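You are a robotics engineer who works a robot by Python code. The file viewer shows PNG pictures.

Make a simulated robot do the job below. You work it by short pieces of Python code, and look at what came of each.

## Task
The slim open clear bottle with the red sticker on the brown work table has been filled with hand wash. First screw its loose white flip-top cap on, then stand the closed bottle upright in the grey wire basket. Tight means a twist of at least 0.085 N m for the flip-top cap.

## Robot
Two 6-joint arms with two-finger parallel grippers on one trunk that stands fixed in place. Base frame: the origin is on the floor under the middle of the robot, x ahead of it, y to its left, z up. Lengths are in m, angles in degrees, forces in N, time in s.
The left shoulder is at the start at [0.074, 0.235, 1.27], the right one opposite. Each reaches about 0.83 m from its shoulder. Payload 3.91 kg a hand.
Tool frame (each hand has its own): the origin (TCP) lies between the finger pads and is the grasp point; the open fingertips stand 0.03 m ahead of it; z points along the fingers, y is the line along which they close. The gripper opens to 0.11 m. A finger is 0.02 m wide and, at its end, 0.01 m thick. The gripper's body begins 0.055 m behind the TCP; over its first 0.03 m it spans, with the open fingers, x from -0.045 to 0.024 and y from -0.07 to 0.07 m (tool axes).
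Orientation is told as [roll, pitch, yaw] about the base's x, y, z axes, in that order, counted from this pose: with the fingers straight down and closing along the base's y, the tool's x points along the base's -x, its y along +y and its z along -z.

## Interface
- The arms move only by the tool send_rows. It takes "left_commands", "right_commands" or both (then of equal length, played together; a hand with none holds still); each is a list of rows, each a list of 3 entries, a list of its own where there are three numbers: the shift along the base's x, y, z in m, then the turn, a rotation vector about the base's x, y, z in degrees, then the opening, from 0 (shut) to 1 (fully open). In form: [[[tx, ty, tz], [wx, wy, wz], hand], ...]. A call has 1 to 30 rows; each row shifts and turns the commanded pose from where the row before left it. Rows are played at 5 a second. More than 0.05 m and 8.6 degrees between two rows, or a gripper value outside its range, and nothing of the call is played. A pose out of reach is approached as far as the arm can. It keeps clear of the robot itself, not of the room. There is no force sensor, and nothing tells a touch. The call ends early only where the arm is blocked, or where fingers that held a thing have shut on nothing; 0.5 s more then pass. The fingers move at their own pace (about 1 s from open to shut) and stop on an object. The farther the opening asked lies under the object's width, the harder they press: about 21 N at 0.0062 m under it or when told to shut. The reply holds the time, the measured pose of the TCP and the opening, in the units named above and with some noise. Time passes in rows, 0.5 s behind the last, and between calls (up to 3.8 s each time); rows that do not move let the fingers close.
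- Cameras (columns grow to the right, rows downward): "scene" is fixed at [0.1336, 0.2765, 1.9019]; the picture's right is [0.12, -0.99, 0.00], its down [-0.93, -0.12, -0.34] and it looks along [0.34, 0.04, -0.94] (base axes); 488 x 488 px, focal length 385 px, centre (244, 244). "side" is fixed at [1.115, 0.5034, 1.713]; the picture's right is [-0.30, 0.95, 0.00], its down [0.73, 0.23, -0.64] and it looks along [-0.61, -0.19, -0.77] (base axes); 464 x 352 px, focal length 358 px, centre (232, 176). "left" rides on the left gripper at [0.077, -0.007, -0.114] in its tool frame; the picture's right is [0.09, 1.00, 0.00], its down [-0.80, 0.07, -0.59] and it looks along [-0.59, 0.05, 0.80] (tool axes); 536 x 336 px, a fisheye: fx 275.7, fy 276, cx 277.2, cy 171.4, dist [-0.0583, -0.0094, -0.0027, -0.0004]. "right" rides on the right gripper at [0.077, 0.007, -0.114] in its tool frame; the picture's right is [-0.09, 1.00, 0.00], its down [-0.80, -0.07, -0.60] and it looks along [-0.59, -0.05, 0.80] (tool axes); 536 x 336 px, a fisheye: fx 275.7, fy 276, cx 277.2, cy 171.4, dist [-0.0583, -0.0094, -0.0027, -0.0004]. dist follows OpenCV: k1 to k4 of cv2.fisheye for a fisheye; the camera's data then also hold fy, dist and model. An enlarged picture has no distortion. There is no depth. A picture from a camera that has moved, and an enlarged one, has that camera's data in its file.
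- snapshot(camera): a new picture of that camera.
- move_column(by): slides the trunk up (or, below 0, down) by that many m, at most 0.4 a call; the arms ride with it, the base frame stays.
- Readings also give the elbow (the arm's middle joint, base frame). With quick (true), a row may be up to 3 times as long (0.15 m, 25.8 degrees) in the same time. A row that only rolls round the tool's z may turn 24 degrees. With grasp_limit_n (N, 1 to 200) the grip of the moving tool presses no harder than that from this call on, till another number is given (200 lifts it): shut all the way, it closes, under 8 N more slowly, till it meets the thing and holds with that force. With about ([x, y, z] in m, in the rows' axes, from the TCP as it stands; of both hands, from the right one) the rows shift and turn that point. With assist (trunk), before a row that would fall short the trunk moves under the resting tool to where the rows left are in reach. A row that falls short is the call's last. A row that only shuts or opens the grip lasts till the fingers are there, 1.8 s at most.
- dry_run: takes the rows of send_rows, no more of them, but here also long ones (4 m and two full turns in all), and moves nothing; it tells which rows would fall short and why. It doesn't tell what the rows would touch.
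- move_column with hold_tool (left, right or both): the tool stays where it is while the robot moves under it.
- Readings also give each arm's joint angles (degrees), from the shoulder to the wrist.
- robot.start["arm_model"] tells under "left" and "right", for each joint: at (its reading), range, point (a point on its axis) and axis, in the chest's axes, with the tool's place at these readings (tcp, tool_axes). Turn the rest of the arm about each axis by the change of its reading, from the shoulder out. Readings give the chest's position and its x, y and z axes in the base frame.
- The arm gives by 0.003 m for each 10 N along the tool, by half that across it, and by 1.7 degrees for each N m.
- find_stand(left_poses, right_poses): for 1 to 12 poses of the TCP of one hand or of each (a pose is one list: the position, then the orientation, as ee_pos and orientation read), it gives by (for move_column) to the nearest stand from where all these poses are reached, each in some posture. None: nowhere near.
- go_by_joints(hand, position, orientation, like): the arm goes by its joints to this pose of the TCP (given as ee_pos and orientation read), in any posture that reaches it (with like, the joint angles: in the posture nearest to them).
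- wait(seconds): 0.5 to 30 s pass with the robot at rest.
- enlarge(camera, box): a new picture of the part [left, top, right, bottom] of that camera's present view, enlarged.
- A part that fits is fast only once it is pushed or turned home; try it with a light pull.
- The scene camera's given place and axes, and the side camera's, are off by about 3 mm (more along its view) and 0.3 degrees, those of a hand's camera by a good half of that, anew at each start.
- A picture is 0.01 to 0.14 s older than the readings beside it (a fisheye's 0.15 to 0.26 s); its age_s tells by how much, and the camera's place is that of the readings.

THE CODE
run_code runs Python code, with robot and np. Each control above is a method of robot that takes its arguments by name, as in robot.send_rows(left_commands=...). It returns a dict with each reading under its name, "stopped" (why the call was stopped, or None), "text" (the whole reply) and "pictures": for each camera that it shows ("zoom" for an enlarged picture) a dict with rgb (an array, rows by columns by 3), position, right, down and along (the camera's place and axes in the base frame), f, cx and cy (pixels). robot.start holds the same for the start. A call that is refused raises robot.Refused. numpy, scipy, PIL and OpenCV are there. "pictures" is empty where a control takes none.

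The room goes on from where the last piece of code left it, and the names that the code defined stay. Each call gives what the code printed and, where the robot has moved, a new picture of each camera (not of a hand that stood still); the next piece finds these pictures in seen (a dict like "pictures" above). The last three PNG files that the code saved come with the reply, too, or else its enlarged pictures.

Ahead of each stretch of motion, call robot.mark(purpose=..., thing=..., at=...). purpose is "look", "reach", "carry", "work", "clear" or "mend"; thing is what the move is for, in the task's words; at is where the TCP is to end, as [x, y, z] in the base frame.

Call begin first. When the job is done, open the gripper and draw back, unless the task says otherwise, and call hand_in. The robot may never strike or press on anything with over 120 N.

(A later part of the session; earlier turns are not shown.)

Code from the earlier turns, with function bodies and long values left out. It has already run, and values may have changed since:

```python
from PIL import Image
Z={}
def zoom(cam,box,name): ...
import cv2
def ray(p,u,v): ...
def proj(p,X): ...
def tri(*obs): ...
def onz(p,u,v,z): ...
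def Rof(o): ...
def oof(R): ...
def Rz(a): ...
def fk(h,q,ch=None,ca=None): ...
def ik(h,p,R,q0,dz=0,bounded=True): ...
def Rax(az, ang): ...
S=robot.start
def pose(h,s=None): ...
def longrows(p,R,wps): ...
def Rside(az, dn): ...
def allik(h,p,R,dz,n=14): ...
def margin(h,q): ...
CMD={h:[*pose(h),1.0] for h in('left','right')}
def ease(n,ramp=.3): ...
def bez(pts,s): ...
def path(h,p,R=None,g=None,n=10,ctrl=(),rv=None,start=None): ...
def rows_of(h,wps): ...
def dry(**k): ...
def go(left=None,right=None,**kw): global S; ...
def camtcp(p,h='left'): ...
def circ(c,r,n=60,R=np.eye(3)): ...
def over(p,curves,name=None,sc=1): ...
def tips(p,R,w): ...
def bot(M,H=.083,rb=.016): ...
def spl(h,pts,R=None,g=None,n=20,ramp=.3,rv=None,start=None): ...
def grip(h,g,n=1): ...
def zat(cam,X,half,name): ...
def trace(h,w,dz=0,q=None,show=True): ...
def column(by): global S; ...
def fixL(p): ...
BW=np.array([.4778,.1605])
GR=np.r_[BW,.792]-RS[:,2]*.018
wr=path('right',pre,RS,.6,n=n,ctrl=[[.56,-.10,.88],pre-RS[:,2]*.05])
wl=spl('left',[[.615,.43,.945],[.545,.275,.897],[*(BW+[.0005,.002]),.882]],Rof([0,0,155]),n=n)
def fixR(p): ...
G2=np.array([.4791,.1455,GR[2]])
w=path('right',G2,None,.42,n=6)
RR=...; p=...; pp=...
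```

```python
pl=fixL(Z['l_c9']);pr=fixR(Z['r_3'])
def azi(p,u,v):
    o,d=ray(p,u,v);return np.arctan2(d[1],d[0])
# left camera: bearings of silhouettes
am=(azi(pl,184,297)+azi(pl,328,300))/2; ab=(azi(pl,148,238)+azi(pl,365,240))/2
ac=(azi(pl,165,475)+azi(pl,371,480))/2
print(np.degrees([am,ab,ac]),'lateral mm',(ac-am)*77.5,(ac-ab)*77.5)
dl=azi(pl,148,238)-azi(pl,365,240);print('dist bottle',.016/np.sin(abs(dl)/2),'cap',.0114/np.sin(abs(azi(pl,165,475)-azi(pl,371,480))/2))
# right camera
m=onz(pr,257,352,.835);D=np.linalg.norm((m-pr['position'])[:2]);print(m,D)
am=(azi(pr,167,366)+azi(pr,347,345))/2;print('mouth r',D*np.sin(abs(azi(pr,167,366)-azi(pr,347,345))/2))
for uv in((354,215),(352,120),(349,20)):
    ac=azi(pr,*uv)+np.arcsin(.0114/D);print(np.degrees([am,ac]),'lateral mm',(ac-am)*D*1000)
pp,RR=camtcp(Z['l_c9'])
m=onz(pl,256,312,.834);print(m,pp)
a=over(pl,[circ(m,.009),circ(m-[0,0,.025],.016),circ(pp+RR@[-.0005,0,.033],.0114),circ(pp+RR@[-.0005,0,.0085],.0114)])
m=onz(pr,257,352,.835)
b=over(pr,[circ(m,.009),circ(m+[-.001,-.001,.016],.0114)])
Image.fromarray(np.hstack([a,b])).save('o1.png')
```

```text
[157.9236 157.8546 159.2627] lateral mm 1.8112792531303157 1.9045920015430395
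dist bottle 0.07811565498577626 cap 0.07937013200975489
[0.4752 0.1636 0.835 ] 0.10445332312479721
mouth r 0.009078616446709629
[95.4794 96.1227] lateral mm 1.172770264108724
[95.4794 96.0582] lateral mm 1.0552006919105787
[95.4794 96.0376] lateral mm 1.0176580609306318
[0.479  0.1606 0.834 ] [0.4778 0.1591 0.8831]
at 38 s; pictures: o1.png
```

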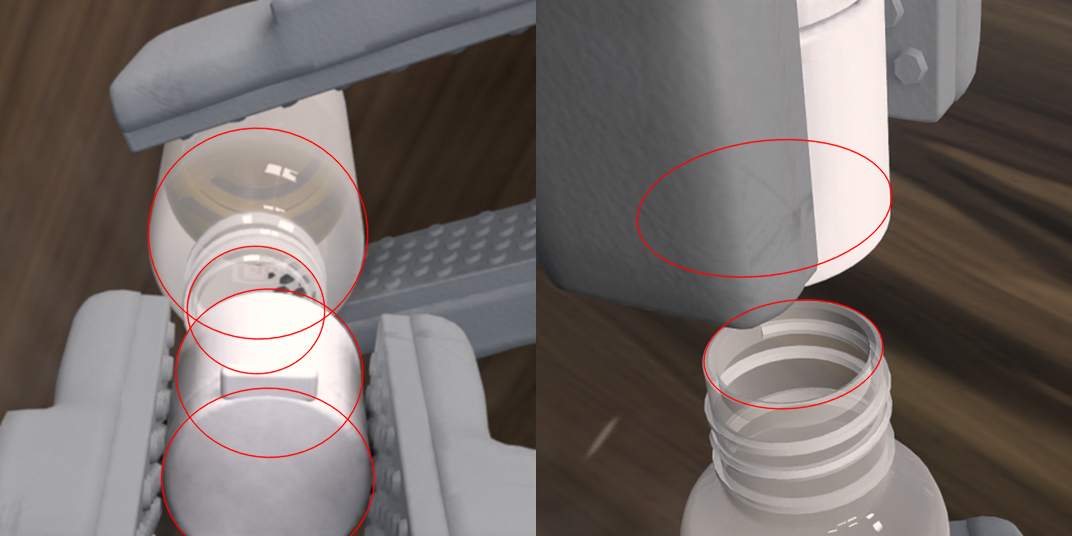

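```python
AX=CMD['left'][0][:2]+[.0009,.0016]
tgt=[*map(float,AX),.861]
robot.mark(purpose='carry',thing='white flip-top cap',at=tgt)
go(left=path('left',tgt,n=6,ctrl=[[*AX,.878]]),grasp_limit_n=12)
def look(tag):
    a=robot.enlarge(camera='right',box=[215,35,335,155])['pictures']['zoom'];b=robot.enlarge(camera='left',box=[225,75,325,175])['pictures']['zoom']
    Z['R'+tag]=a;Z['L'+tag]=b
    c=zat('side',[*BW,.82],24,'S'+tag)
    Image.fromarray(np.hstack([a['rgb'],b['rgb']])).save('o1.png')
    pp,RR=camtcp(b);print('L',pp,oof(RR));pp,RR=camtcp(a,'right');print('R',pp,oof(RR))
look('a')
```

```text
t: 40.0
left_ee_pos: [0.4778, 0.1615, 0.8637]
left_orientation: [0.1, 0.0, 154.9]
left_width: 0.0227
left_joint angles: [16.2, -8.0, 0.0, 93.3, -7.5, -108.7, 158.5]
left_elbow: [0.1952, 0.1814, 0.9789]
right_ee_pos: [0.4772, 0.1437, 0.7989]
right_orientation: [0.1, 73.0, -87.5]
right_width: 0.0299
right_joint angles: [31.3, -15.1, 0.0, 26.7, 71.9, -64.7, 62.1]
right_elbow: [0.2636, -0.1287, 1.0237]
left joints allow a turn about the tool's z of: [330.0, -10.0]
trunk travel left (down, up): [-0.804, 0.136]
chest position: [0.0047, 0.0016, 1.3084]
chest axes: [[1.0, 0.0, -0.0037], [0.0, 1.0, -0.0006], [0.0037, 0.0006, 1.0]]
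stopped None
left cmd [0.4792 0.1641 0.861 ] [  0.   0. 155.]
L [0.4778 0.1609 0.8624] [  0.0582   0.0254 154.8493]
R [0.4764 0.1441 0.7985] [ -0.0985  72.8716 -87.7205]
at 40 s; pictures: scene, left, side, Sa.png, o1.png
```

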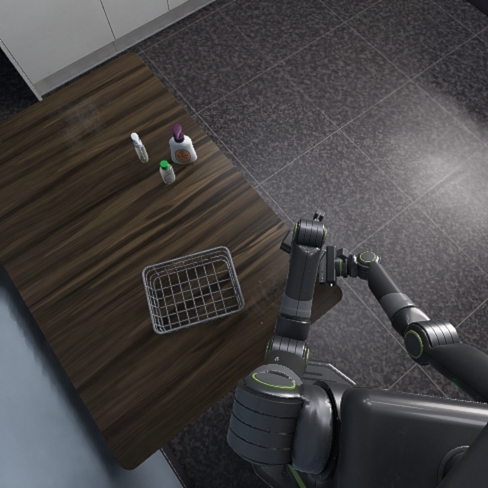

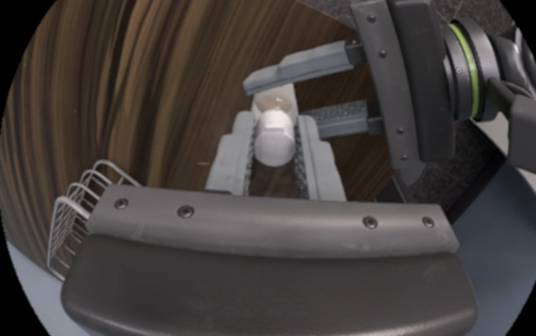

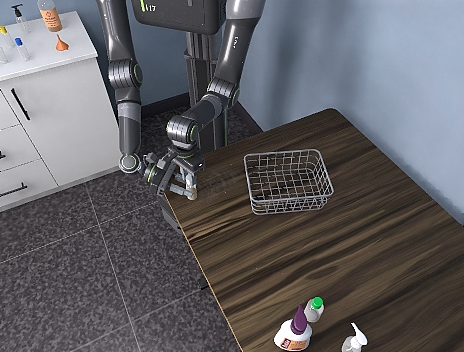

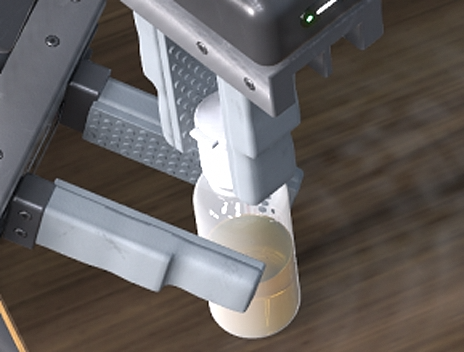

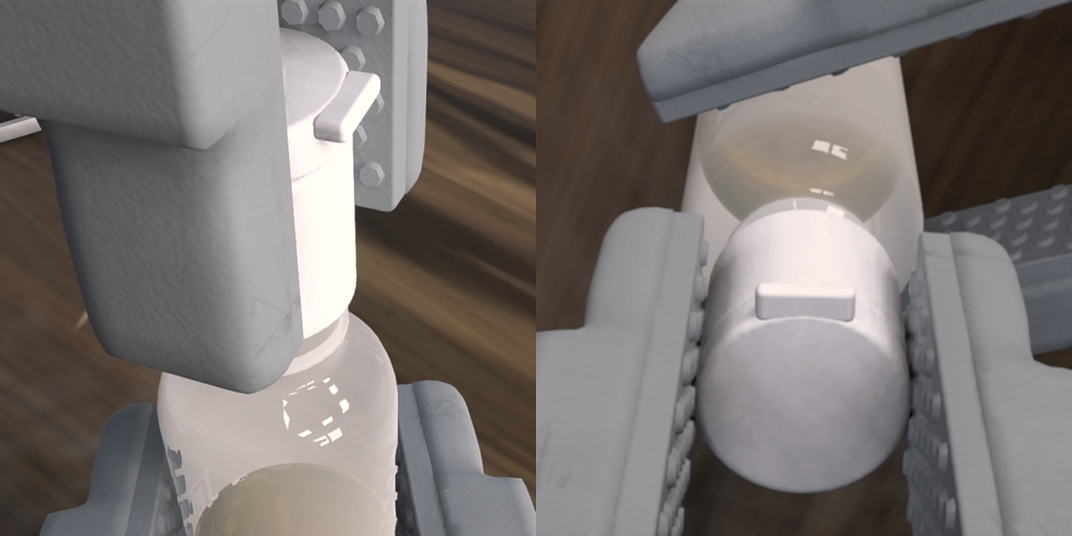

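```python
tgt=[*map(float,AX),.8545]
robot.mark(purpose='carry',thing='white flip-top cap',at=tgt)
go(left=path('left',tgt,n=4))
look('b')
```

```text
t: 41.2
left_ee_pos: [0.4795, 0.1606, 0.8575]
left_orientation: [-0.1, 0.0, 154.7]
left_width: 0.0227
left_joint angles: [15.9, -8.2, 0.0, 92.5, -7.9, -107.5, 158.5]
left_elbow: [0.1913, 0.1814, 0.9782]
right_ee_pos: [0.477, 0.1437, 0.7988]
right_orientation: [0.3, 72.8, -87.3]
right_width: 0.0299
right_joint angles: [31.3, -15.1, 0.0, 26.8, 71.8, -64.7, 62.1]
right_elbow: [0.2636, -0.1287, 1.0237]
left joints allow a turn about the tool's z of: [330.0, -10.0]
trunk travel left (down, up): [-0.804, 0.136]
chest position: [0.0045, 0.0016, 1.3084]
chest axes: [[1.0, 0.0, -0.0036], [0.0, 1.0, -0.0006], [0.0036, 0.0006, 1.0]]
stopped None
left cmd [0.4792 0.1641 0.8545] [  0.   0. 155.]
L [0.479  0.161  0.8569] [ -0.1384   0.0237 154.8015]
R [0.4761 0.144  0.7983] [  0.0685  72.7857 -87.5296]
at 41 s; pictures: scene, left, side, Sb.png, o1.png
```

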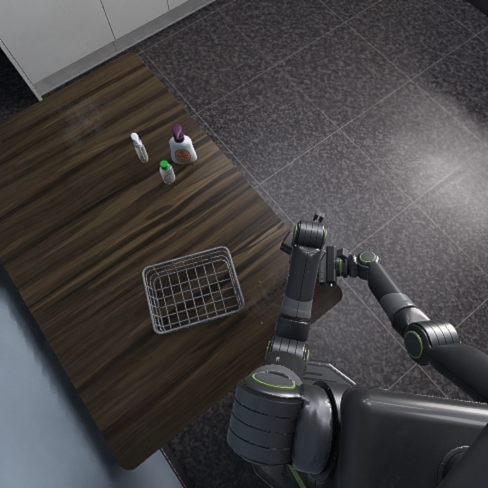

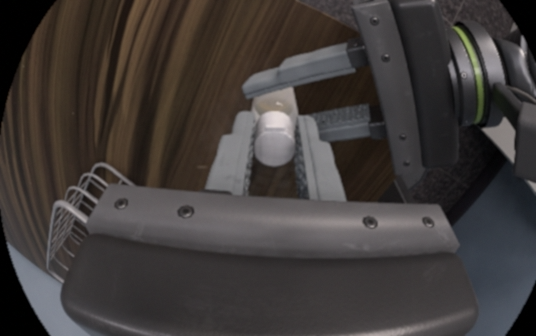

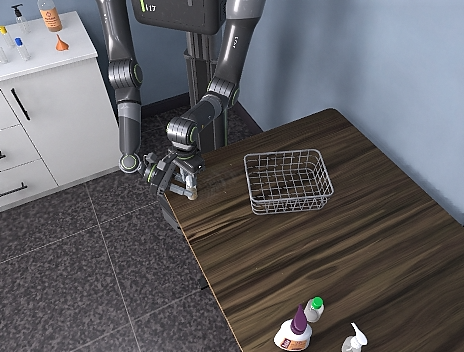

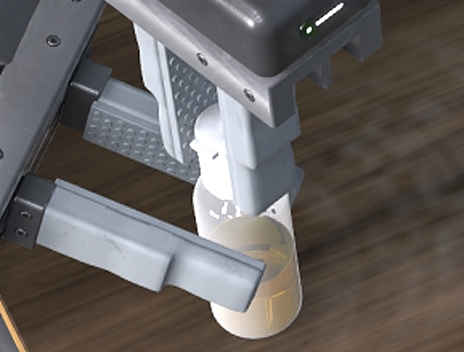

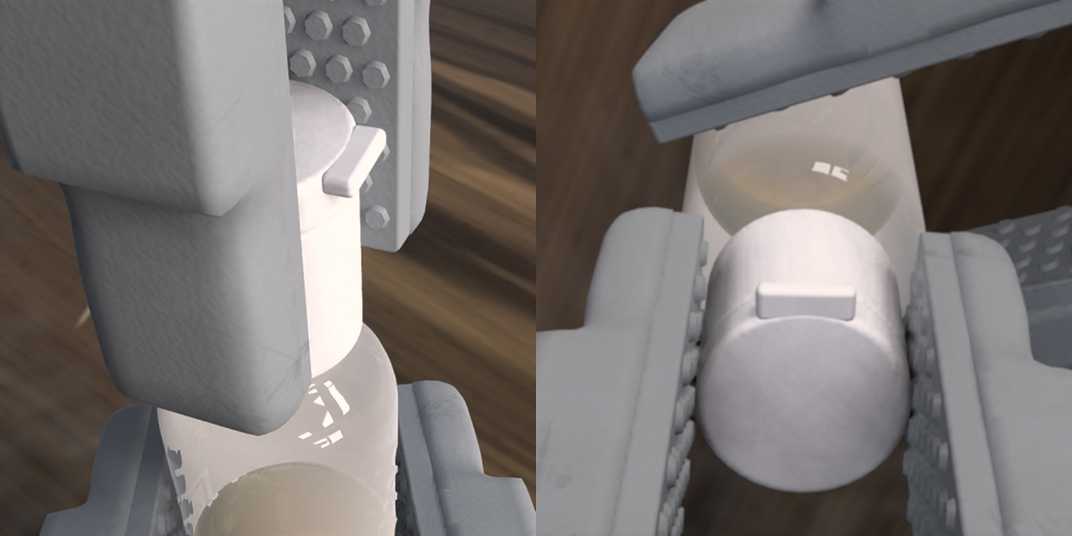

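```python
YAW=155.
def turn(ang,z,n):
    global YAW
    z0=CMD['left'][0][2]
    w=[(np.r_[AX,z0+(z-z0)*s],Rof([0,0,YAW-ang*s]),0.) for s in ease(n,.2)]
    go(left=w);YAW-=ang
robot.mark(purpose='work',thing='white flip-top cap',at=[*map(float,AX),.852])
w=[(np.r_[AX,.8532],Rof([0,0,YAW]),0.)]+[(np.r_[AX,.8532-.0012*s],Rof([0,0,YAW-150*s]),0.) for s in ease(14,.2)]
try:
    go(left=w)
except robot.Refused as e:
    print('refused',e)
    w=[(np.r_[AX,.8532],Rof([0,0,YAW]),0.)]+[(np.r_[AX,.8532-.0012*s],Rof([0,0,YAW-150*s]),0.) for s in ease(21,.15)]
    go(left=w)
YAW-=150
look('c')
```

```text
t: 44.4
left_ee_pos: [0.4763, 0.1606, 0.8543]
left_orientation: [0.2, 0.6, 5.3]
left_width: 0.0227
left_joint angles: [16.0, -8.1, 0.0, 92.0, -7.8, -107.9, 9.0]
left_elbow: [0.1928, 0.1799, 0.9802]
right_ee_pos: [0.478, 0.1435, 0.7989]
right_orientation: [-0.7, 72.9, -88.5]
right_width: 0.0299
right_joint angles: [31.5, -15.0, 0.0, 26.4, 72.1, -64.4, 62.2]
right_elbow: [0.2665, -0.1295, 1.0255]
left joints allow a turn about the tool's z of: [180.0, -160.0]
trunk travel left (down, up): [-0.804, 0.136]
chest position: [0.0042, 0.0016, 1.3084]
chest axes: [[1.0, 0.0, -0.0034], [0.0, 1.0, -0.0006], [0.0034, 0.0006, 1.0]]
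stopped None
left cmd [0.4792 0.1641 0.852 ] [0. 0. 5.]
L [0.4752 0.1606 0.8551] [0.159  0.5967 5.3116]
R [0.4772 0.1425 0.7985] [ -0.5218  72.6847 -88.385 ]
at 44 s; pictures: scene, left, side, Sc.png, o1.png
```

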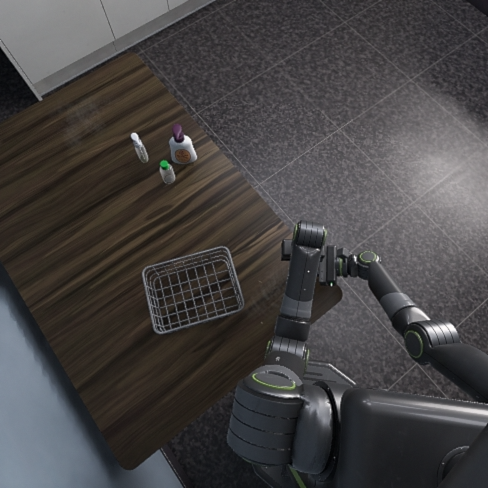

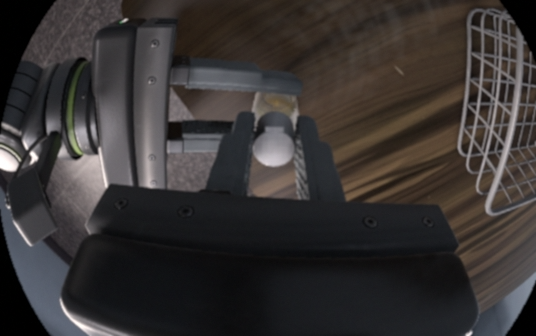

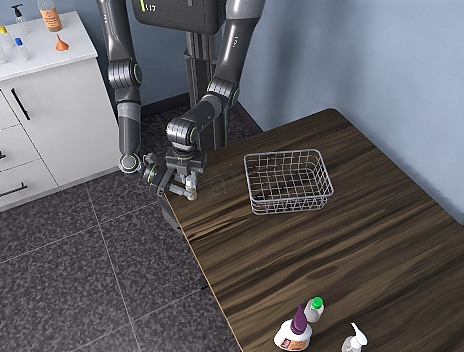

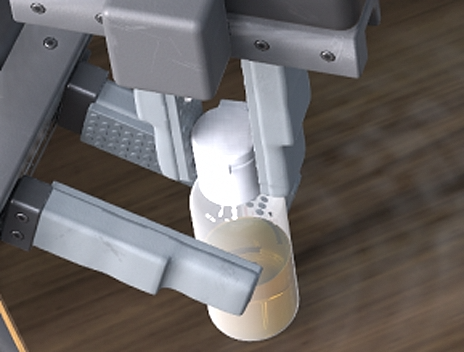

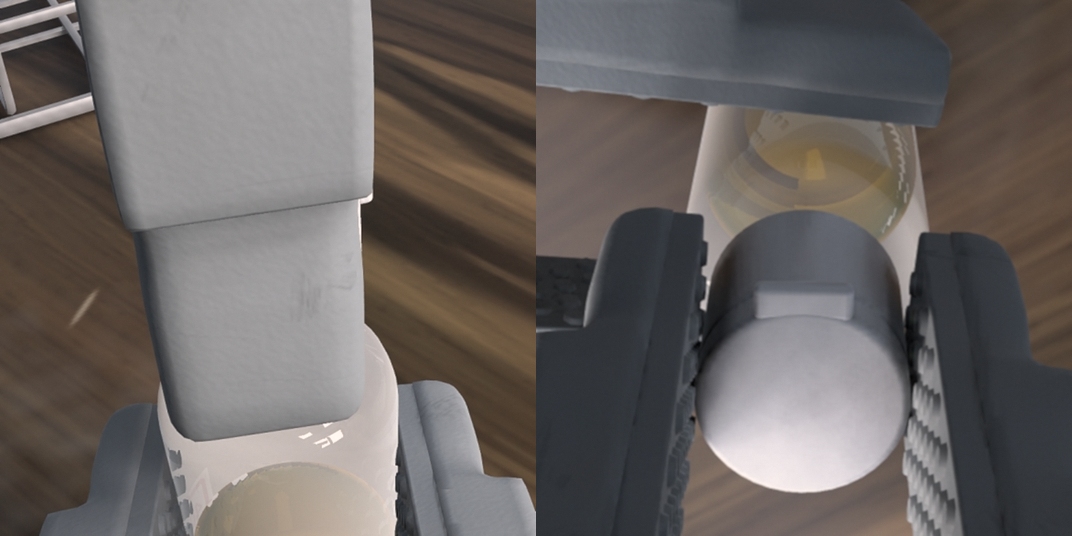

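```python
def body(tag):
    a=robot.enlarge(camera='right',box=[225,105,330,210])['pictures']['zoom'];Z['B'+tag]=a;return a['rgb']
b0=body('c')
E=.0012
def u(y): return np.array([np.cos(np.radians(y)),np.sin(np.radians(y))])
CC=AX+E*u(155)
def turn(ang,z,n,**kw):
    global YAW
    p0=CMD['left'][0];off=p0[:2]-(CC-E*u(YAW))
    w=[(np.r_[CC-E*u(YAW-ang*s)+off*max(0,1-4*s),p0[2]+(z-p0[2])*s],Rof([0,0,YAW-ang*s]),0.) for s in ease(n,.2)]
    assert dry(left=w).startswith('every')
    go(left=w,**kw);YAW-=ang
robot.mark(purpose='work',thing='white flip-top cap',at=[*map(float,CC-E*u(-155)),.8507])
turn(160,.8507,16)
look('d')
Image.fromarray(np.hstack([b0,body('d')])).save('o2.png')
```

```text
left_commands max step 0.0007 11.67
every row is in reach
t: 48.0
left_ee_pos: [0.4786, 0.1624, 0.8547]
left_orientation: [-0.2, -0.1, -154.8]
left_width: 0.0227
left_joint angles: [16.0, -7.9, 0.0, 91.6, -7.6, -107.1, -151.1]
left_elbow: [0.1944, 0.1813, 0.9799]
right_ee_pos: [0.4777, 0.1445, 0.7973]
right_orientation: [0.2, 72.8, -87.4]
right_width: 0.0299
right_joint angles: [31.3, -15.0, 0.0, 26.8, 71.8, -64.7, 62.2]
right_elbow: [0.2652, -0.1288, 1.0252]
left joints allow a turn about the tool's z of: [20.0, -320.0]
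trunk travel left (down, up): [-0.804, 0.136]
chest position: [0.0041, 0.0014, 1.3084]
chest axes: [[1.0, 0.0, -0.0033], [0.0, 1.0, -0.0004], [0.0033, 0.0004, 1.0]]
stopped None
left cmd [0.4792 0.1651 0.8507] [   0.    0. -155.]
L [0.48   0.1619 0.8528] [  -0.3196   -0.0788 -154.72  ]
R [0.4773 0.1425 0.7976] [  0.2366  72.8125 -87.3747]
at 48 s; pictures: scene, left, side, Sd.png, o1.png, o2.png
```

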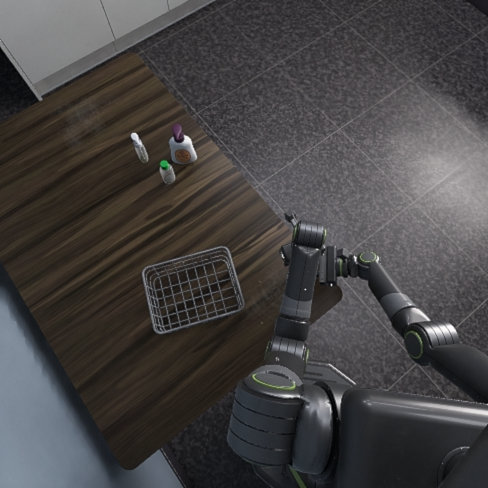

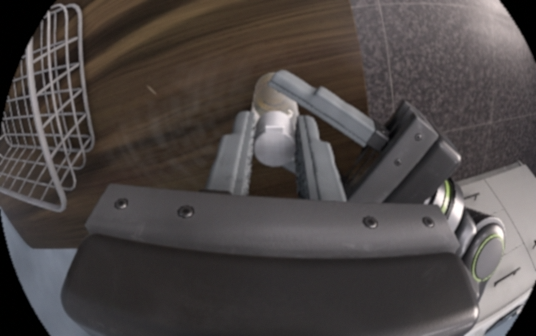

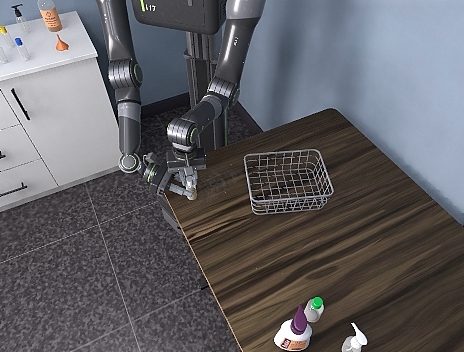

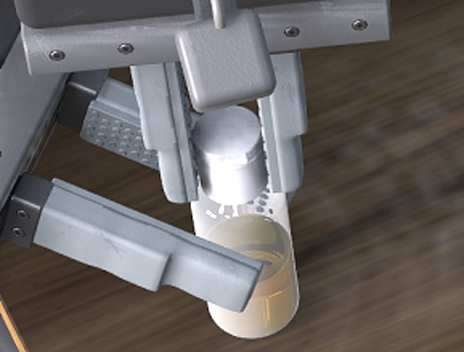

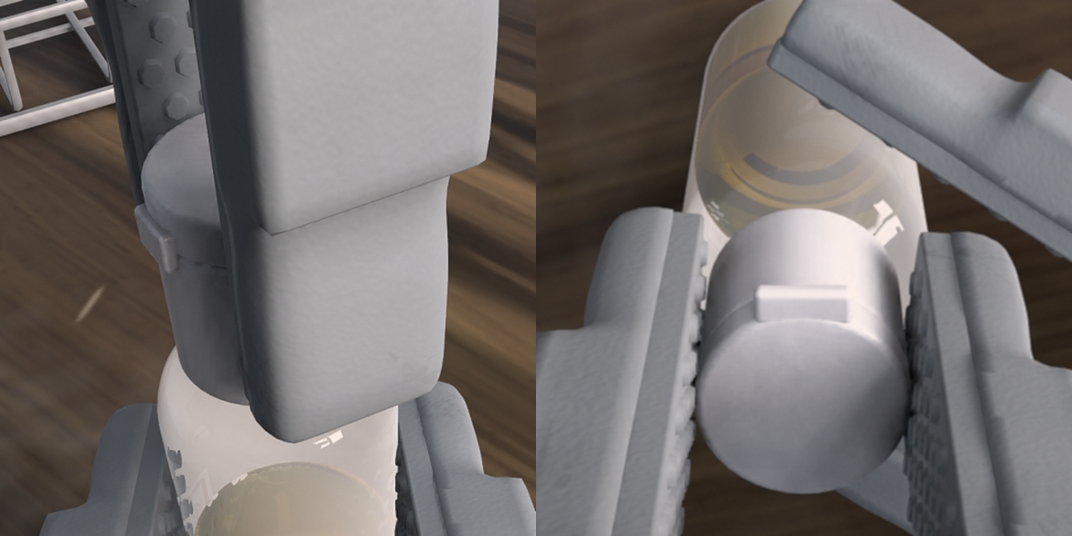

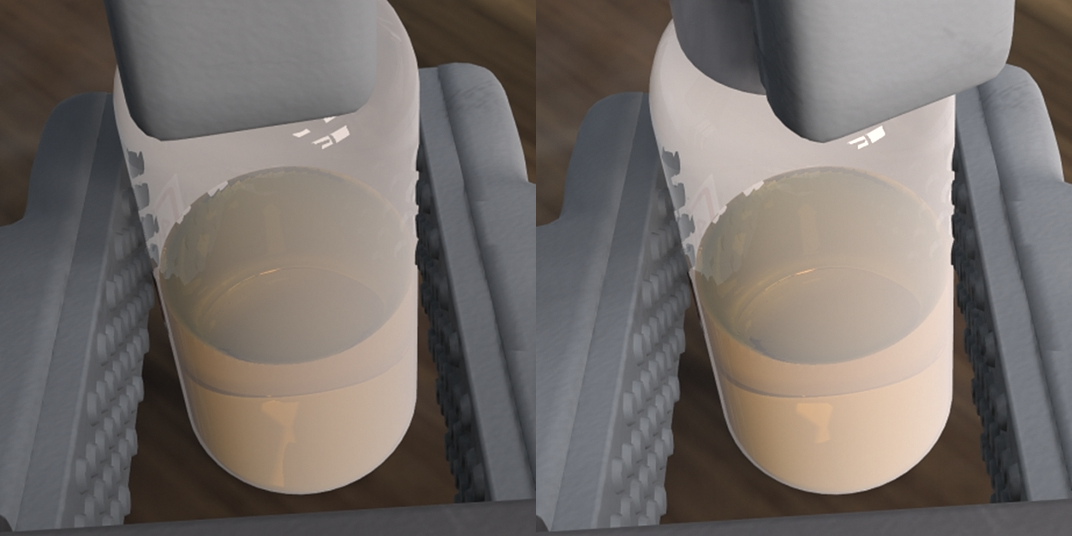

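```python
robot.mark(purpose='work',thing='white flip-top cap',at=[*map(float,CC),.8515])
p0=CMD['left'][0].copy();p1=np.r_[CC,.8515]
w=[(p0,CMD['left'][1],.35)]+[(p0+(p1-p0)*min(1,3*s),Rof([0,0,YAW+200*s]),.35) for s in ease(11,.2)]
assert dry(left=w).startswith('every')
go(left=w);YAW+=200
look('e')
```

```text
left_commands max step 0.0005 21.15
every row is in reach
t: 51.3
left_ee_pos: [0.476, 0.1617, 0.8528]
left_orientation: [0.1, 0.2, 45.0]
left_width: 0.0385
left_joint angles: [15.7, -8.1, 0.0, 91.8, -7.7, -106.9, 48.8]
left_elbow: [0.1923, 0.1808, 0.9807]
right_ee_pos: [0.4778, 0.1436, 0.7976]
right_orientation: [0.1, 72.9, -87.5]
right_width: 0.0299
right_joint angles: [31.3, -15.1, 0.0, 26.7, 71.9, -64.7, 62.1]
right_elbow: [0.2651, -0.1274, 1.0236]
left joints allow a turn about the tool's z of: [220.0, -120.0]
trunk travel left (down, up): [-0.804, 0.136]
chest position: [0.0047, 0.0015, 1.3084]
chest axes: [[1.0, 0.0, -0.0038], [0.0, 1.0, -0.0006], [0.0038, 0.0006, 1.0]]
stopped None
left cmd [0.4781 0.1646 0.8515] [ 0.  0. 45.]
L [0.4781 0.161  0.8521] [ 0.1926  0.1382 45.0771]
R [0.4765 0.1439 0.7969] [ -0.2143  72.8874 -87.7317]
at 51 s; pictures: scene, left, side, Se.png, o1.png
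```

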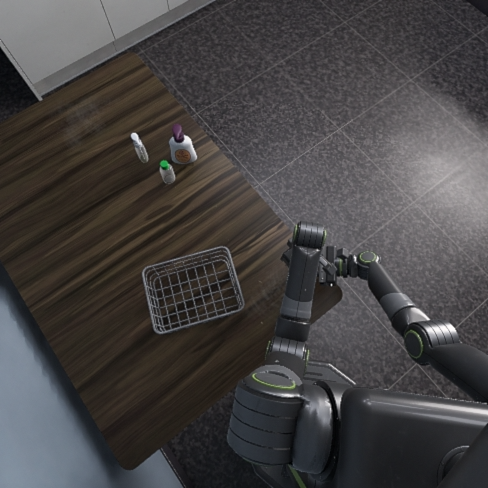

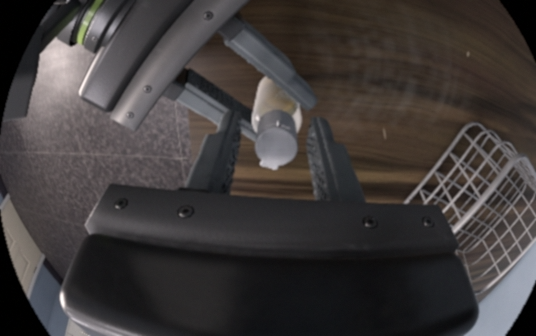

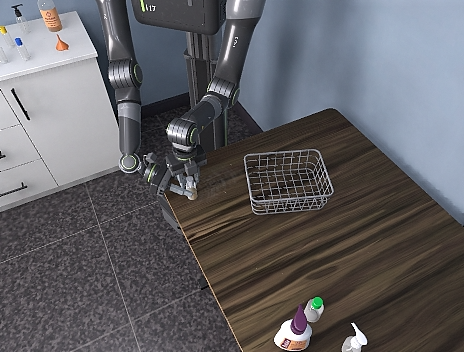

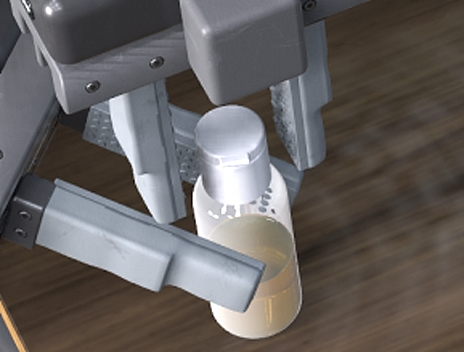

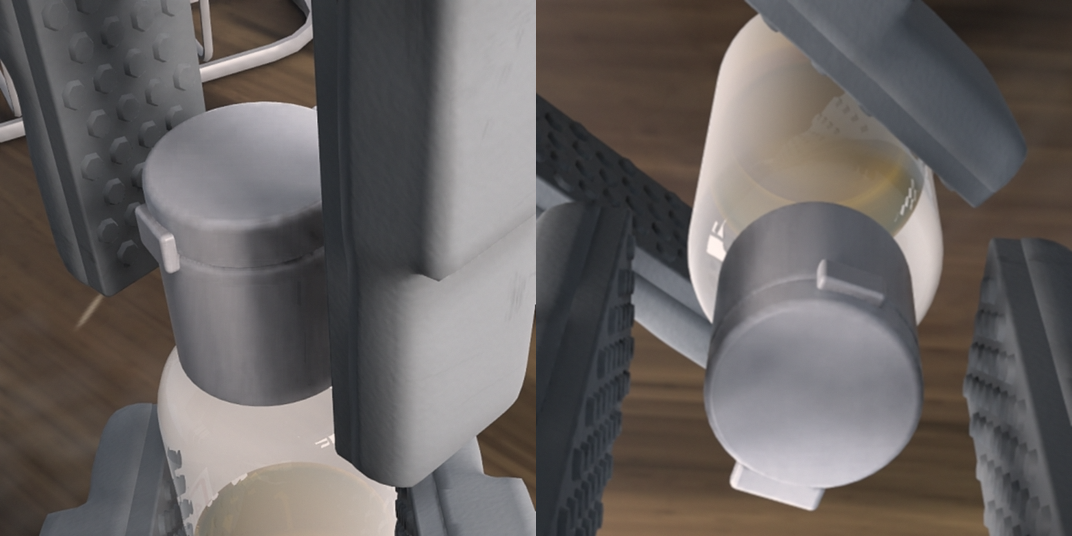

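```python
CC=CC+[-.0005,.0005];E=0.0
robot.mark(purpose='work',thing='white flip-top cap',at=[*map(float,CC),.8502])
go(left=[(np.r_[CC,.8515],CMD['left'][1],.3),(np.r_[CC,.8515],CMD['left'][1],0.)],grasp_limit_n=12)
f0=robot.enlarge(camera='left',box=[225,75,325,175])['pictures']['zoom']
turn(70,.8502,8)
look('f')
Image.fromarray(np.hstack([f0['rgb'],body('f')])).save('o2.png')
```

```text
t: 52.8
left_ee_pos: [0.4752, 0.1606, 0.8523]
left_orientation: [0.1, 0.1, 45.0]
left_width: 0.0224
left_joint angles: [15.6, -8.0, 0.0, 91.9, -7.6, -106.9, 48.7]
left_elbow: [0.1905, 0.1816, 0.9805]
right_ee_pos: [0.4778, 0.1436, 0.7977]
right_orientation: [0.3, 72.8, -87.3]
right_width: 0.0299
right_joint angles: [31.3, -15.1, 0.0, 26.7, 71.9, -64.7, 62.1]
right_elbow: [0.2631, -0.1277, 1.0242]
left joints allow a turn about the tool's z of: [220.0, -120.0]
trunk travel left (down, up): [-0.804, 0.136]
chest position: [0.0046, 0.0016, 1.3084]
chest axes: [[1.0, 0.0, -0.0037], [0.0, 1.0, -0.0006], [0.0037, 0.0006, 1.0]]
stopped None
left cmd [0.4776 0.1651 0.8515] [ 0.  0. 45.]
left_commands max step 0.0002 10.1
every row is in reach
t: 54.8
left_ee_pos: [0.4766, 0.1625, 0.852]
left_orientation: [0.3, 0.2, -25.2]
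left_width: 0.0224
left_joint angles: [15.5, -8.2, 0.0, 91.8, -8.2, -106.7, -21.6]
left_elbow: [0.19, 0.1795, 0.9789]
right_ee_pos: [0.478, 0.1434, 0.7975]
right_orientation: [0.2, 72.7, -87.4]
right_width: 0.0299
right_joint angles: [31.2, -15.0, 0.0, 26.8, 71.8, -64.7, 62.1]
right_elbow: [0.267, -0.1305, 1.0255]
left joints allow a turn about the tool's z of: [150.0, -190.0]
trunk travel left (down, up): [-0.804, 0.136]
chest position: [0.0047, 0.0016, 1.3084]
chest axes: [[1.0, 0.0, -0.0038], [0.0, 1.0, -0.0006], [0.0038, 0.0006, 1.0]]
stopped None
left cmd [0.4776 0.1651 0.8502] [  0.   0. -25.]
L [0.4772 0.1625 0.8516] [  0.2157   0.3812 -25.1024]
R [0.4766 0.1436 0.7967] [ -0.095   72.8467 -87.6826]
at 55 s; pictures: scene, left, side, Sf.png, o1.png, o2.png
```

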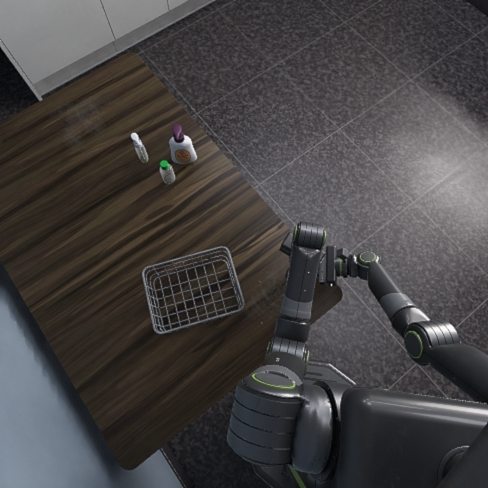

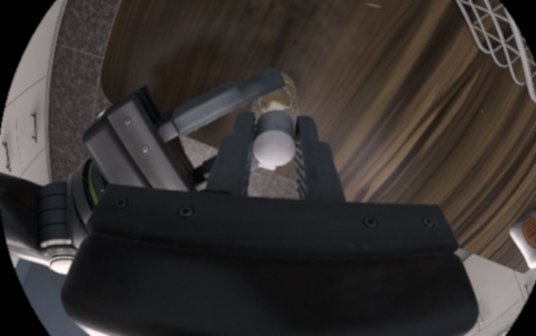

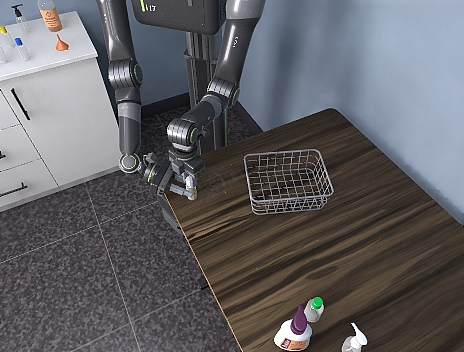

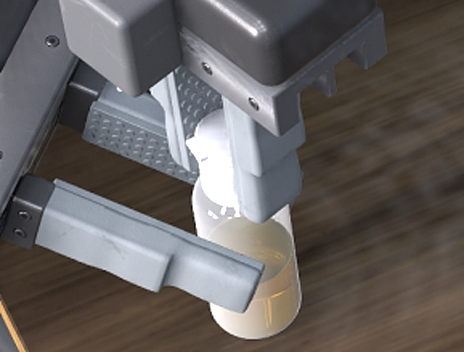

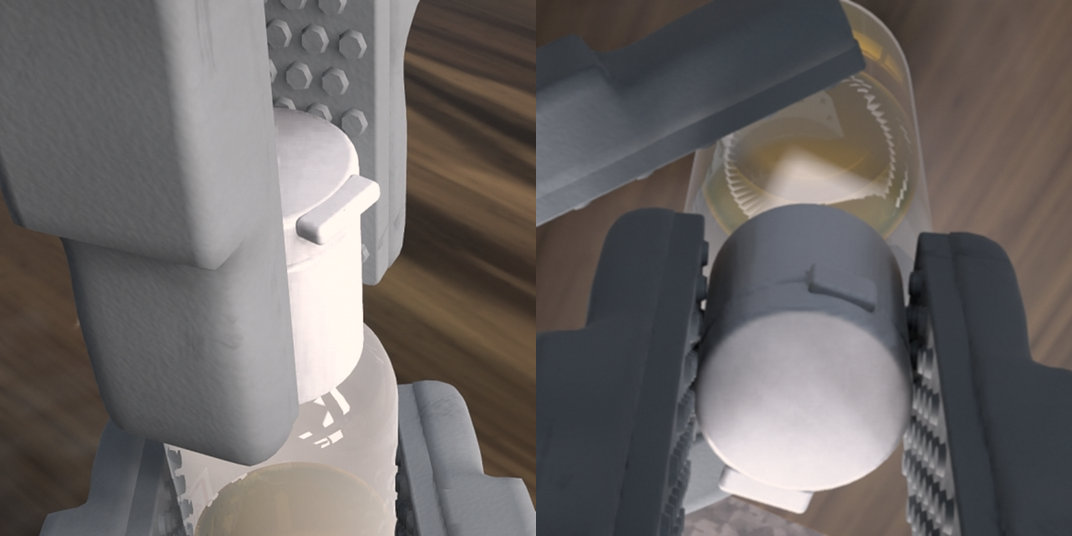

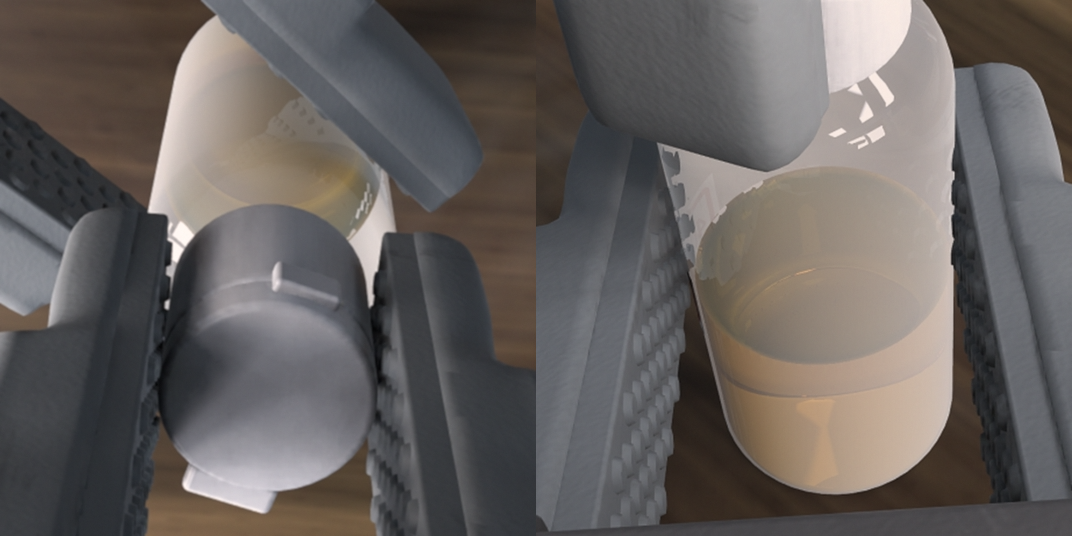

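```python
robot.mark(purpose='work',thing='white flip-top cap',at=[*map(float,CC),.8492])
turn(65,.8492,8)
look('g')
Image.fromarray(np.hstack([Z['Bf']['rgb'],body('g')])).save('o2.png')
```

```text
left_commands max step 0.0001 9.38
every row is in reach
t: 56.7
left_ee_pos: [0.4769, 0.1626, 0.8516]
left_orientation: [-0.1, 0.1, -90.1]
left_width: 0.0224
left_joint angles: [15.5, -8.0, 0.0, 91.7, -7.7, -106.6, -86.5]
left_elbow: [0.1923, 0.1815, 0.9786]
right_ee_pos: [0.4779, 0.1434, 0.7976]
right_orientation: [-0.1, 73.1, -87.9]
right_width: 0.0299
right_joint angles: [31.1, -15.1, 0.0, 27.0, 72.0, -64.6, 62.2]
right_elbow: [0.2636, -0.1299, 1.0235]
left joints allow a turn about the tool's z of: [80.0, -250.0]
trunk travel left (down, up): [-0.804, 0.136]
chest position: [0.0047, 0.0017, 1.3084]
chest axes: [[1.0, 0.0, -0.0037], [0.0, 1.0, -0.0007], [0.0037, 0.0007, 1.0]]
stopped None
left cmd [0.4776 0.1651 0.8492] [  0.   0. -90.]
L [0.4773 0.1618 0.8515] [ -0.0079  -0.1026 -90.1622]
R [0.4765 0.1435 0.7982] [ -0.2454  72.9246 -88.0529]
at 57 s; pictures: scene, left, side, Sg.png, o1.png, o2.png
```

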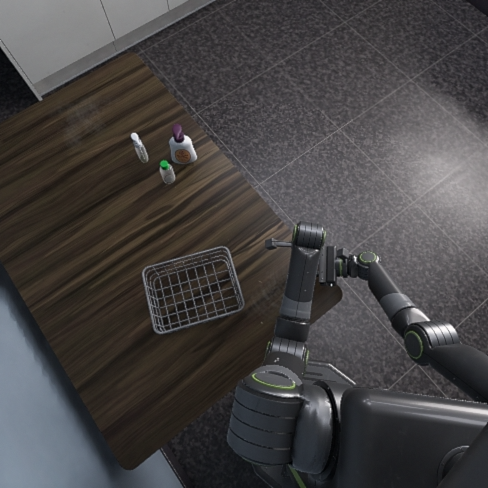

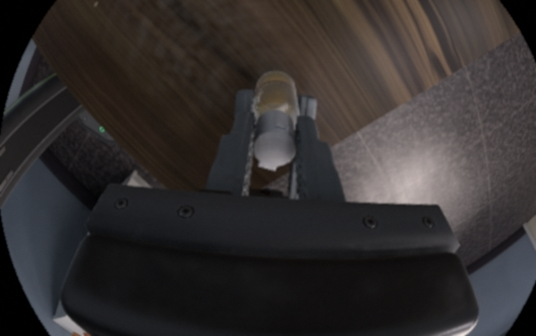

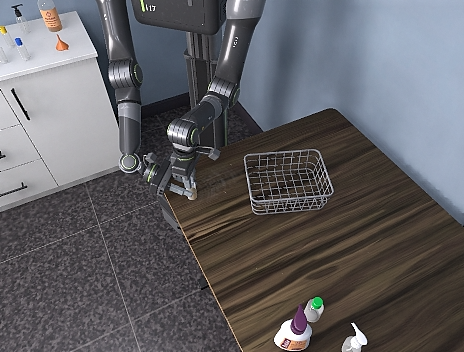

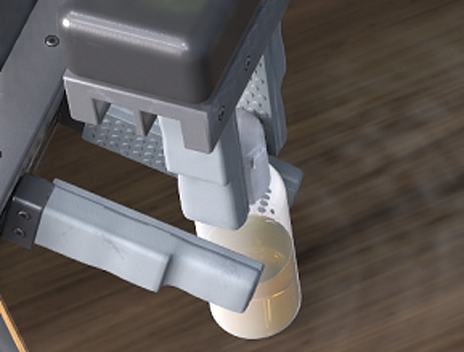

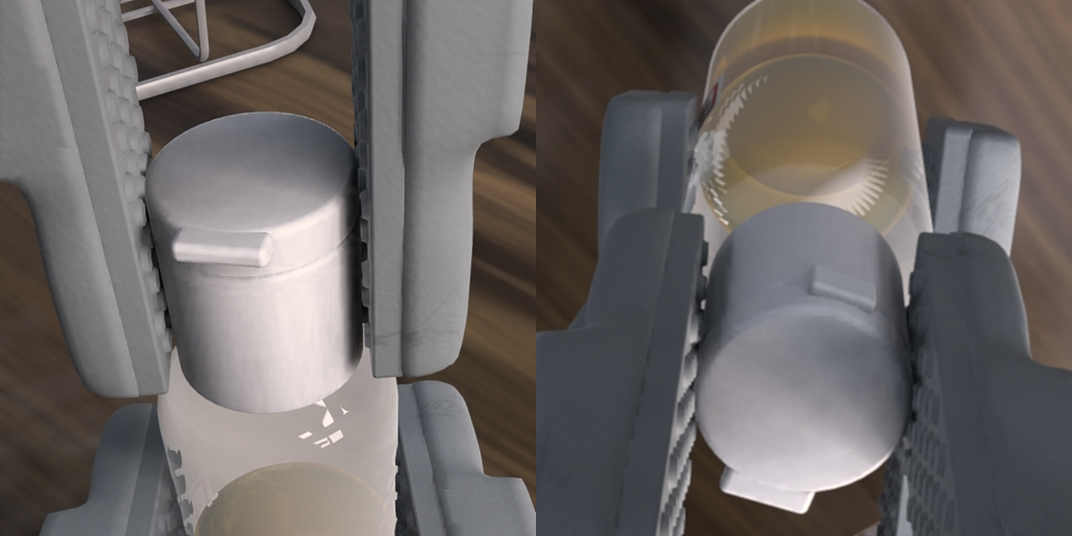

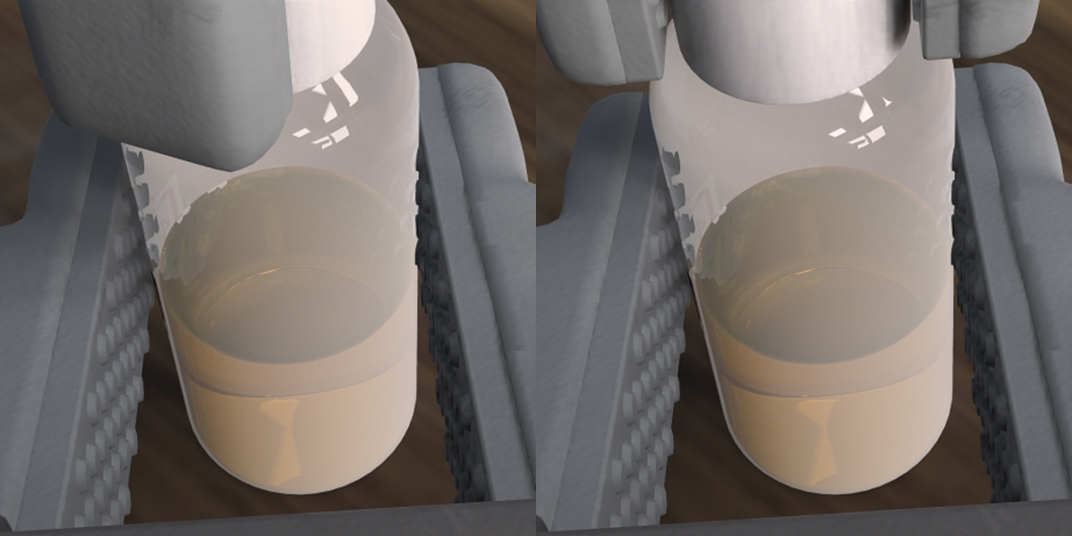

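```python
robot.mark(purpose='work',thing='white flip-top cap',at=[*map(float,CC),.8485])
turn(70,.8485,8)
look('h')
Image.fromarray(np.hstack([Z['Bg']['rgb'],body('h')])).save('o2.png')
```

```text
left_commands max step 0.0001 10.1
every row is in reach
t: 58.8
left_ee_pos: [0.4763, 0.1608, 0.8506]
left_orientation: [-0.3, -0.1, -159.6]
left_width: 0.024
left_joint angles: [15.4, -8.2, 0.0, 91.7, -8.1, -106.6, -156.1]
left_elbow: [0.1905, 0.1809, 0.9793]
right_ee_pos: [0.4789, 0.1437, 0.7986]
right_orientation: [0.3, 72.7, -87.7]
right_width: 0.0299
right_joint angles: [31.0, -15.2, 0.0, 27.2, 71.6, -64.3, 62.4]
right_elbow: [0.2636, -0.1299, 1.0235]
left joints allow a turn about the tool's z of: [10.0, -320.0]
trunk travel left (down, up): [-0.804, 0.136]
chest position: [0.0047, 0.0016, 1.3084]
chest axes: [[1.0, 0.0, -0.0037], [0.0, 1.0, -0.0006], [0.0037, 0.0006, 1.0]]
stopped None
left cmd [0.4776 0.1651 0.8485] [   0.    0. -160.]
L [0.4761 0.1629 0.8494] [  -0.3848   -0.0816 -159.7127]
R [0.4786 0.1452 0.7988] [  0.5632  72.6682 -87.4038]
at 59 s; pictures: scene, left, side, Sh.png, o1.png, o2.png
```

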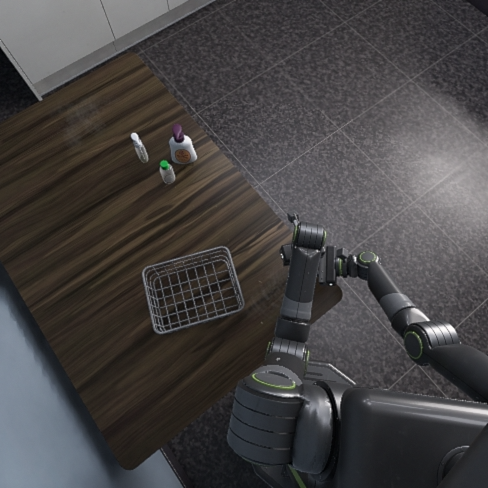

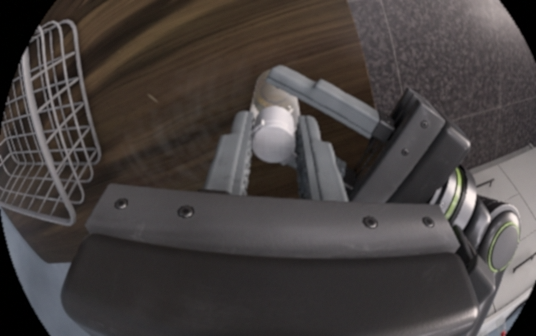

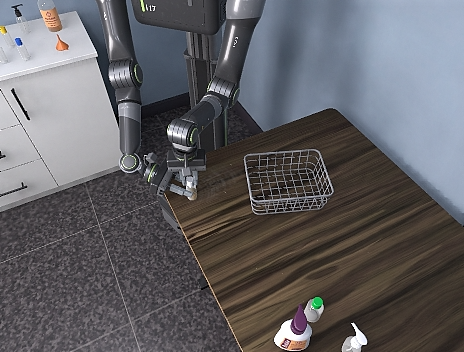

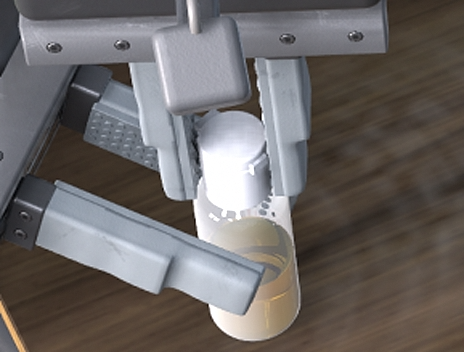

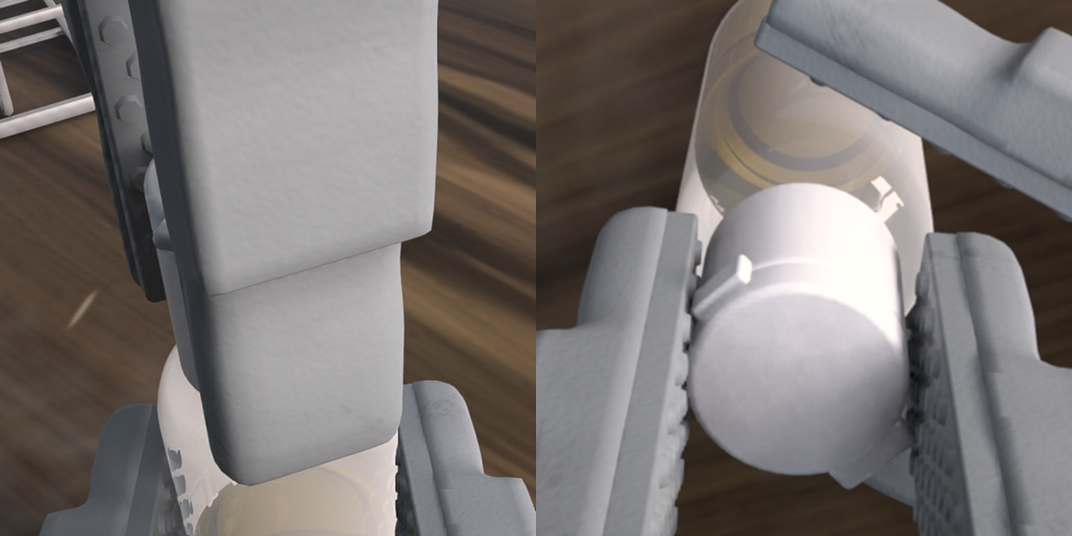

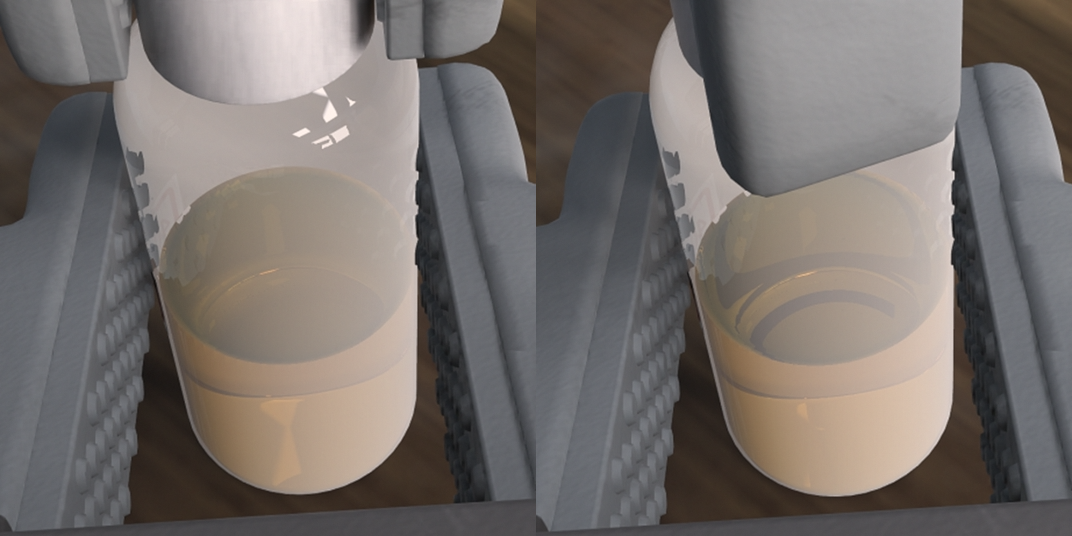

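```python
def capang(k,c,h,zc=.8415,zh=.8375):
    p=fixL(Z[k]);a=onz(p,*h[0],zh);b=onz(p,*h[1],zh);cc=onz(p,*c,zc);m=(a+b)/2-cc;d=b-a
    return np.degrees(np.arctan2(m[1],m[0])).round(1),np.degrees(np.arctan2(d[1],d[0])).round(1),cc
print(capang('Lg',(268,398),[(278,287),(339,305)]))
print(capang('Lh',(262,382),[(160,317),(213,280)]))
a=cv2.resize(Z['Lg']['rgb'][170:536,120:420],None,fx=2,fy=2);b=cv2.resize(Z['Lh']['rgb'][170:536,120:420],None,fx=2,fy=2)
Image.fromarray(np.hstack([a,b])).save('o1.png')
zat('scene',[.37,.45,.77],55,'sc_k2');zat('side',[.37,.45,.78],52,'si_k2')
for k in('sc_k2','si_k2'): Image.fromarray(cv2.resize(Z[k]['rgb'],None,fx=2,fy=2,interpolation=cv2.INTER_CUBIC)).save(k+'.png')
```

```text
(np.float64(71.7), np.float64(-13.2), array([0.4772, 0.1612, 0.8415]))
(np.float64(71.5), np.float64(-27.5), array([0.4783, 0.1647, 0.8415]))
at 59 s; pictures: o1.png, sc_k2.png, si_k2.png
```

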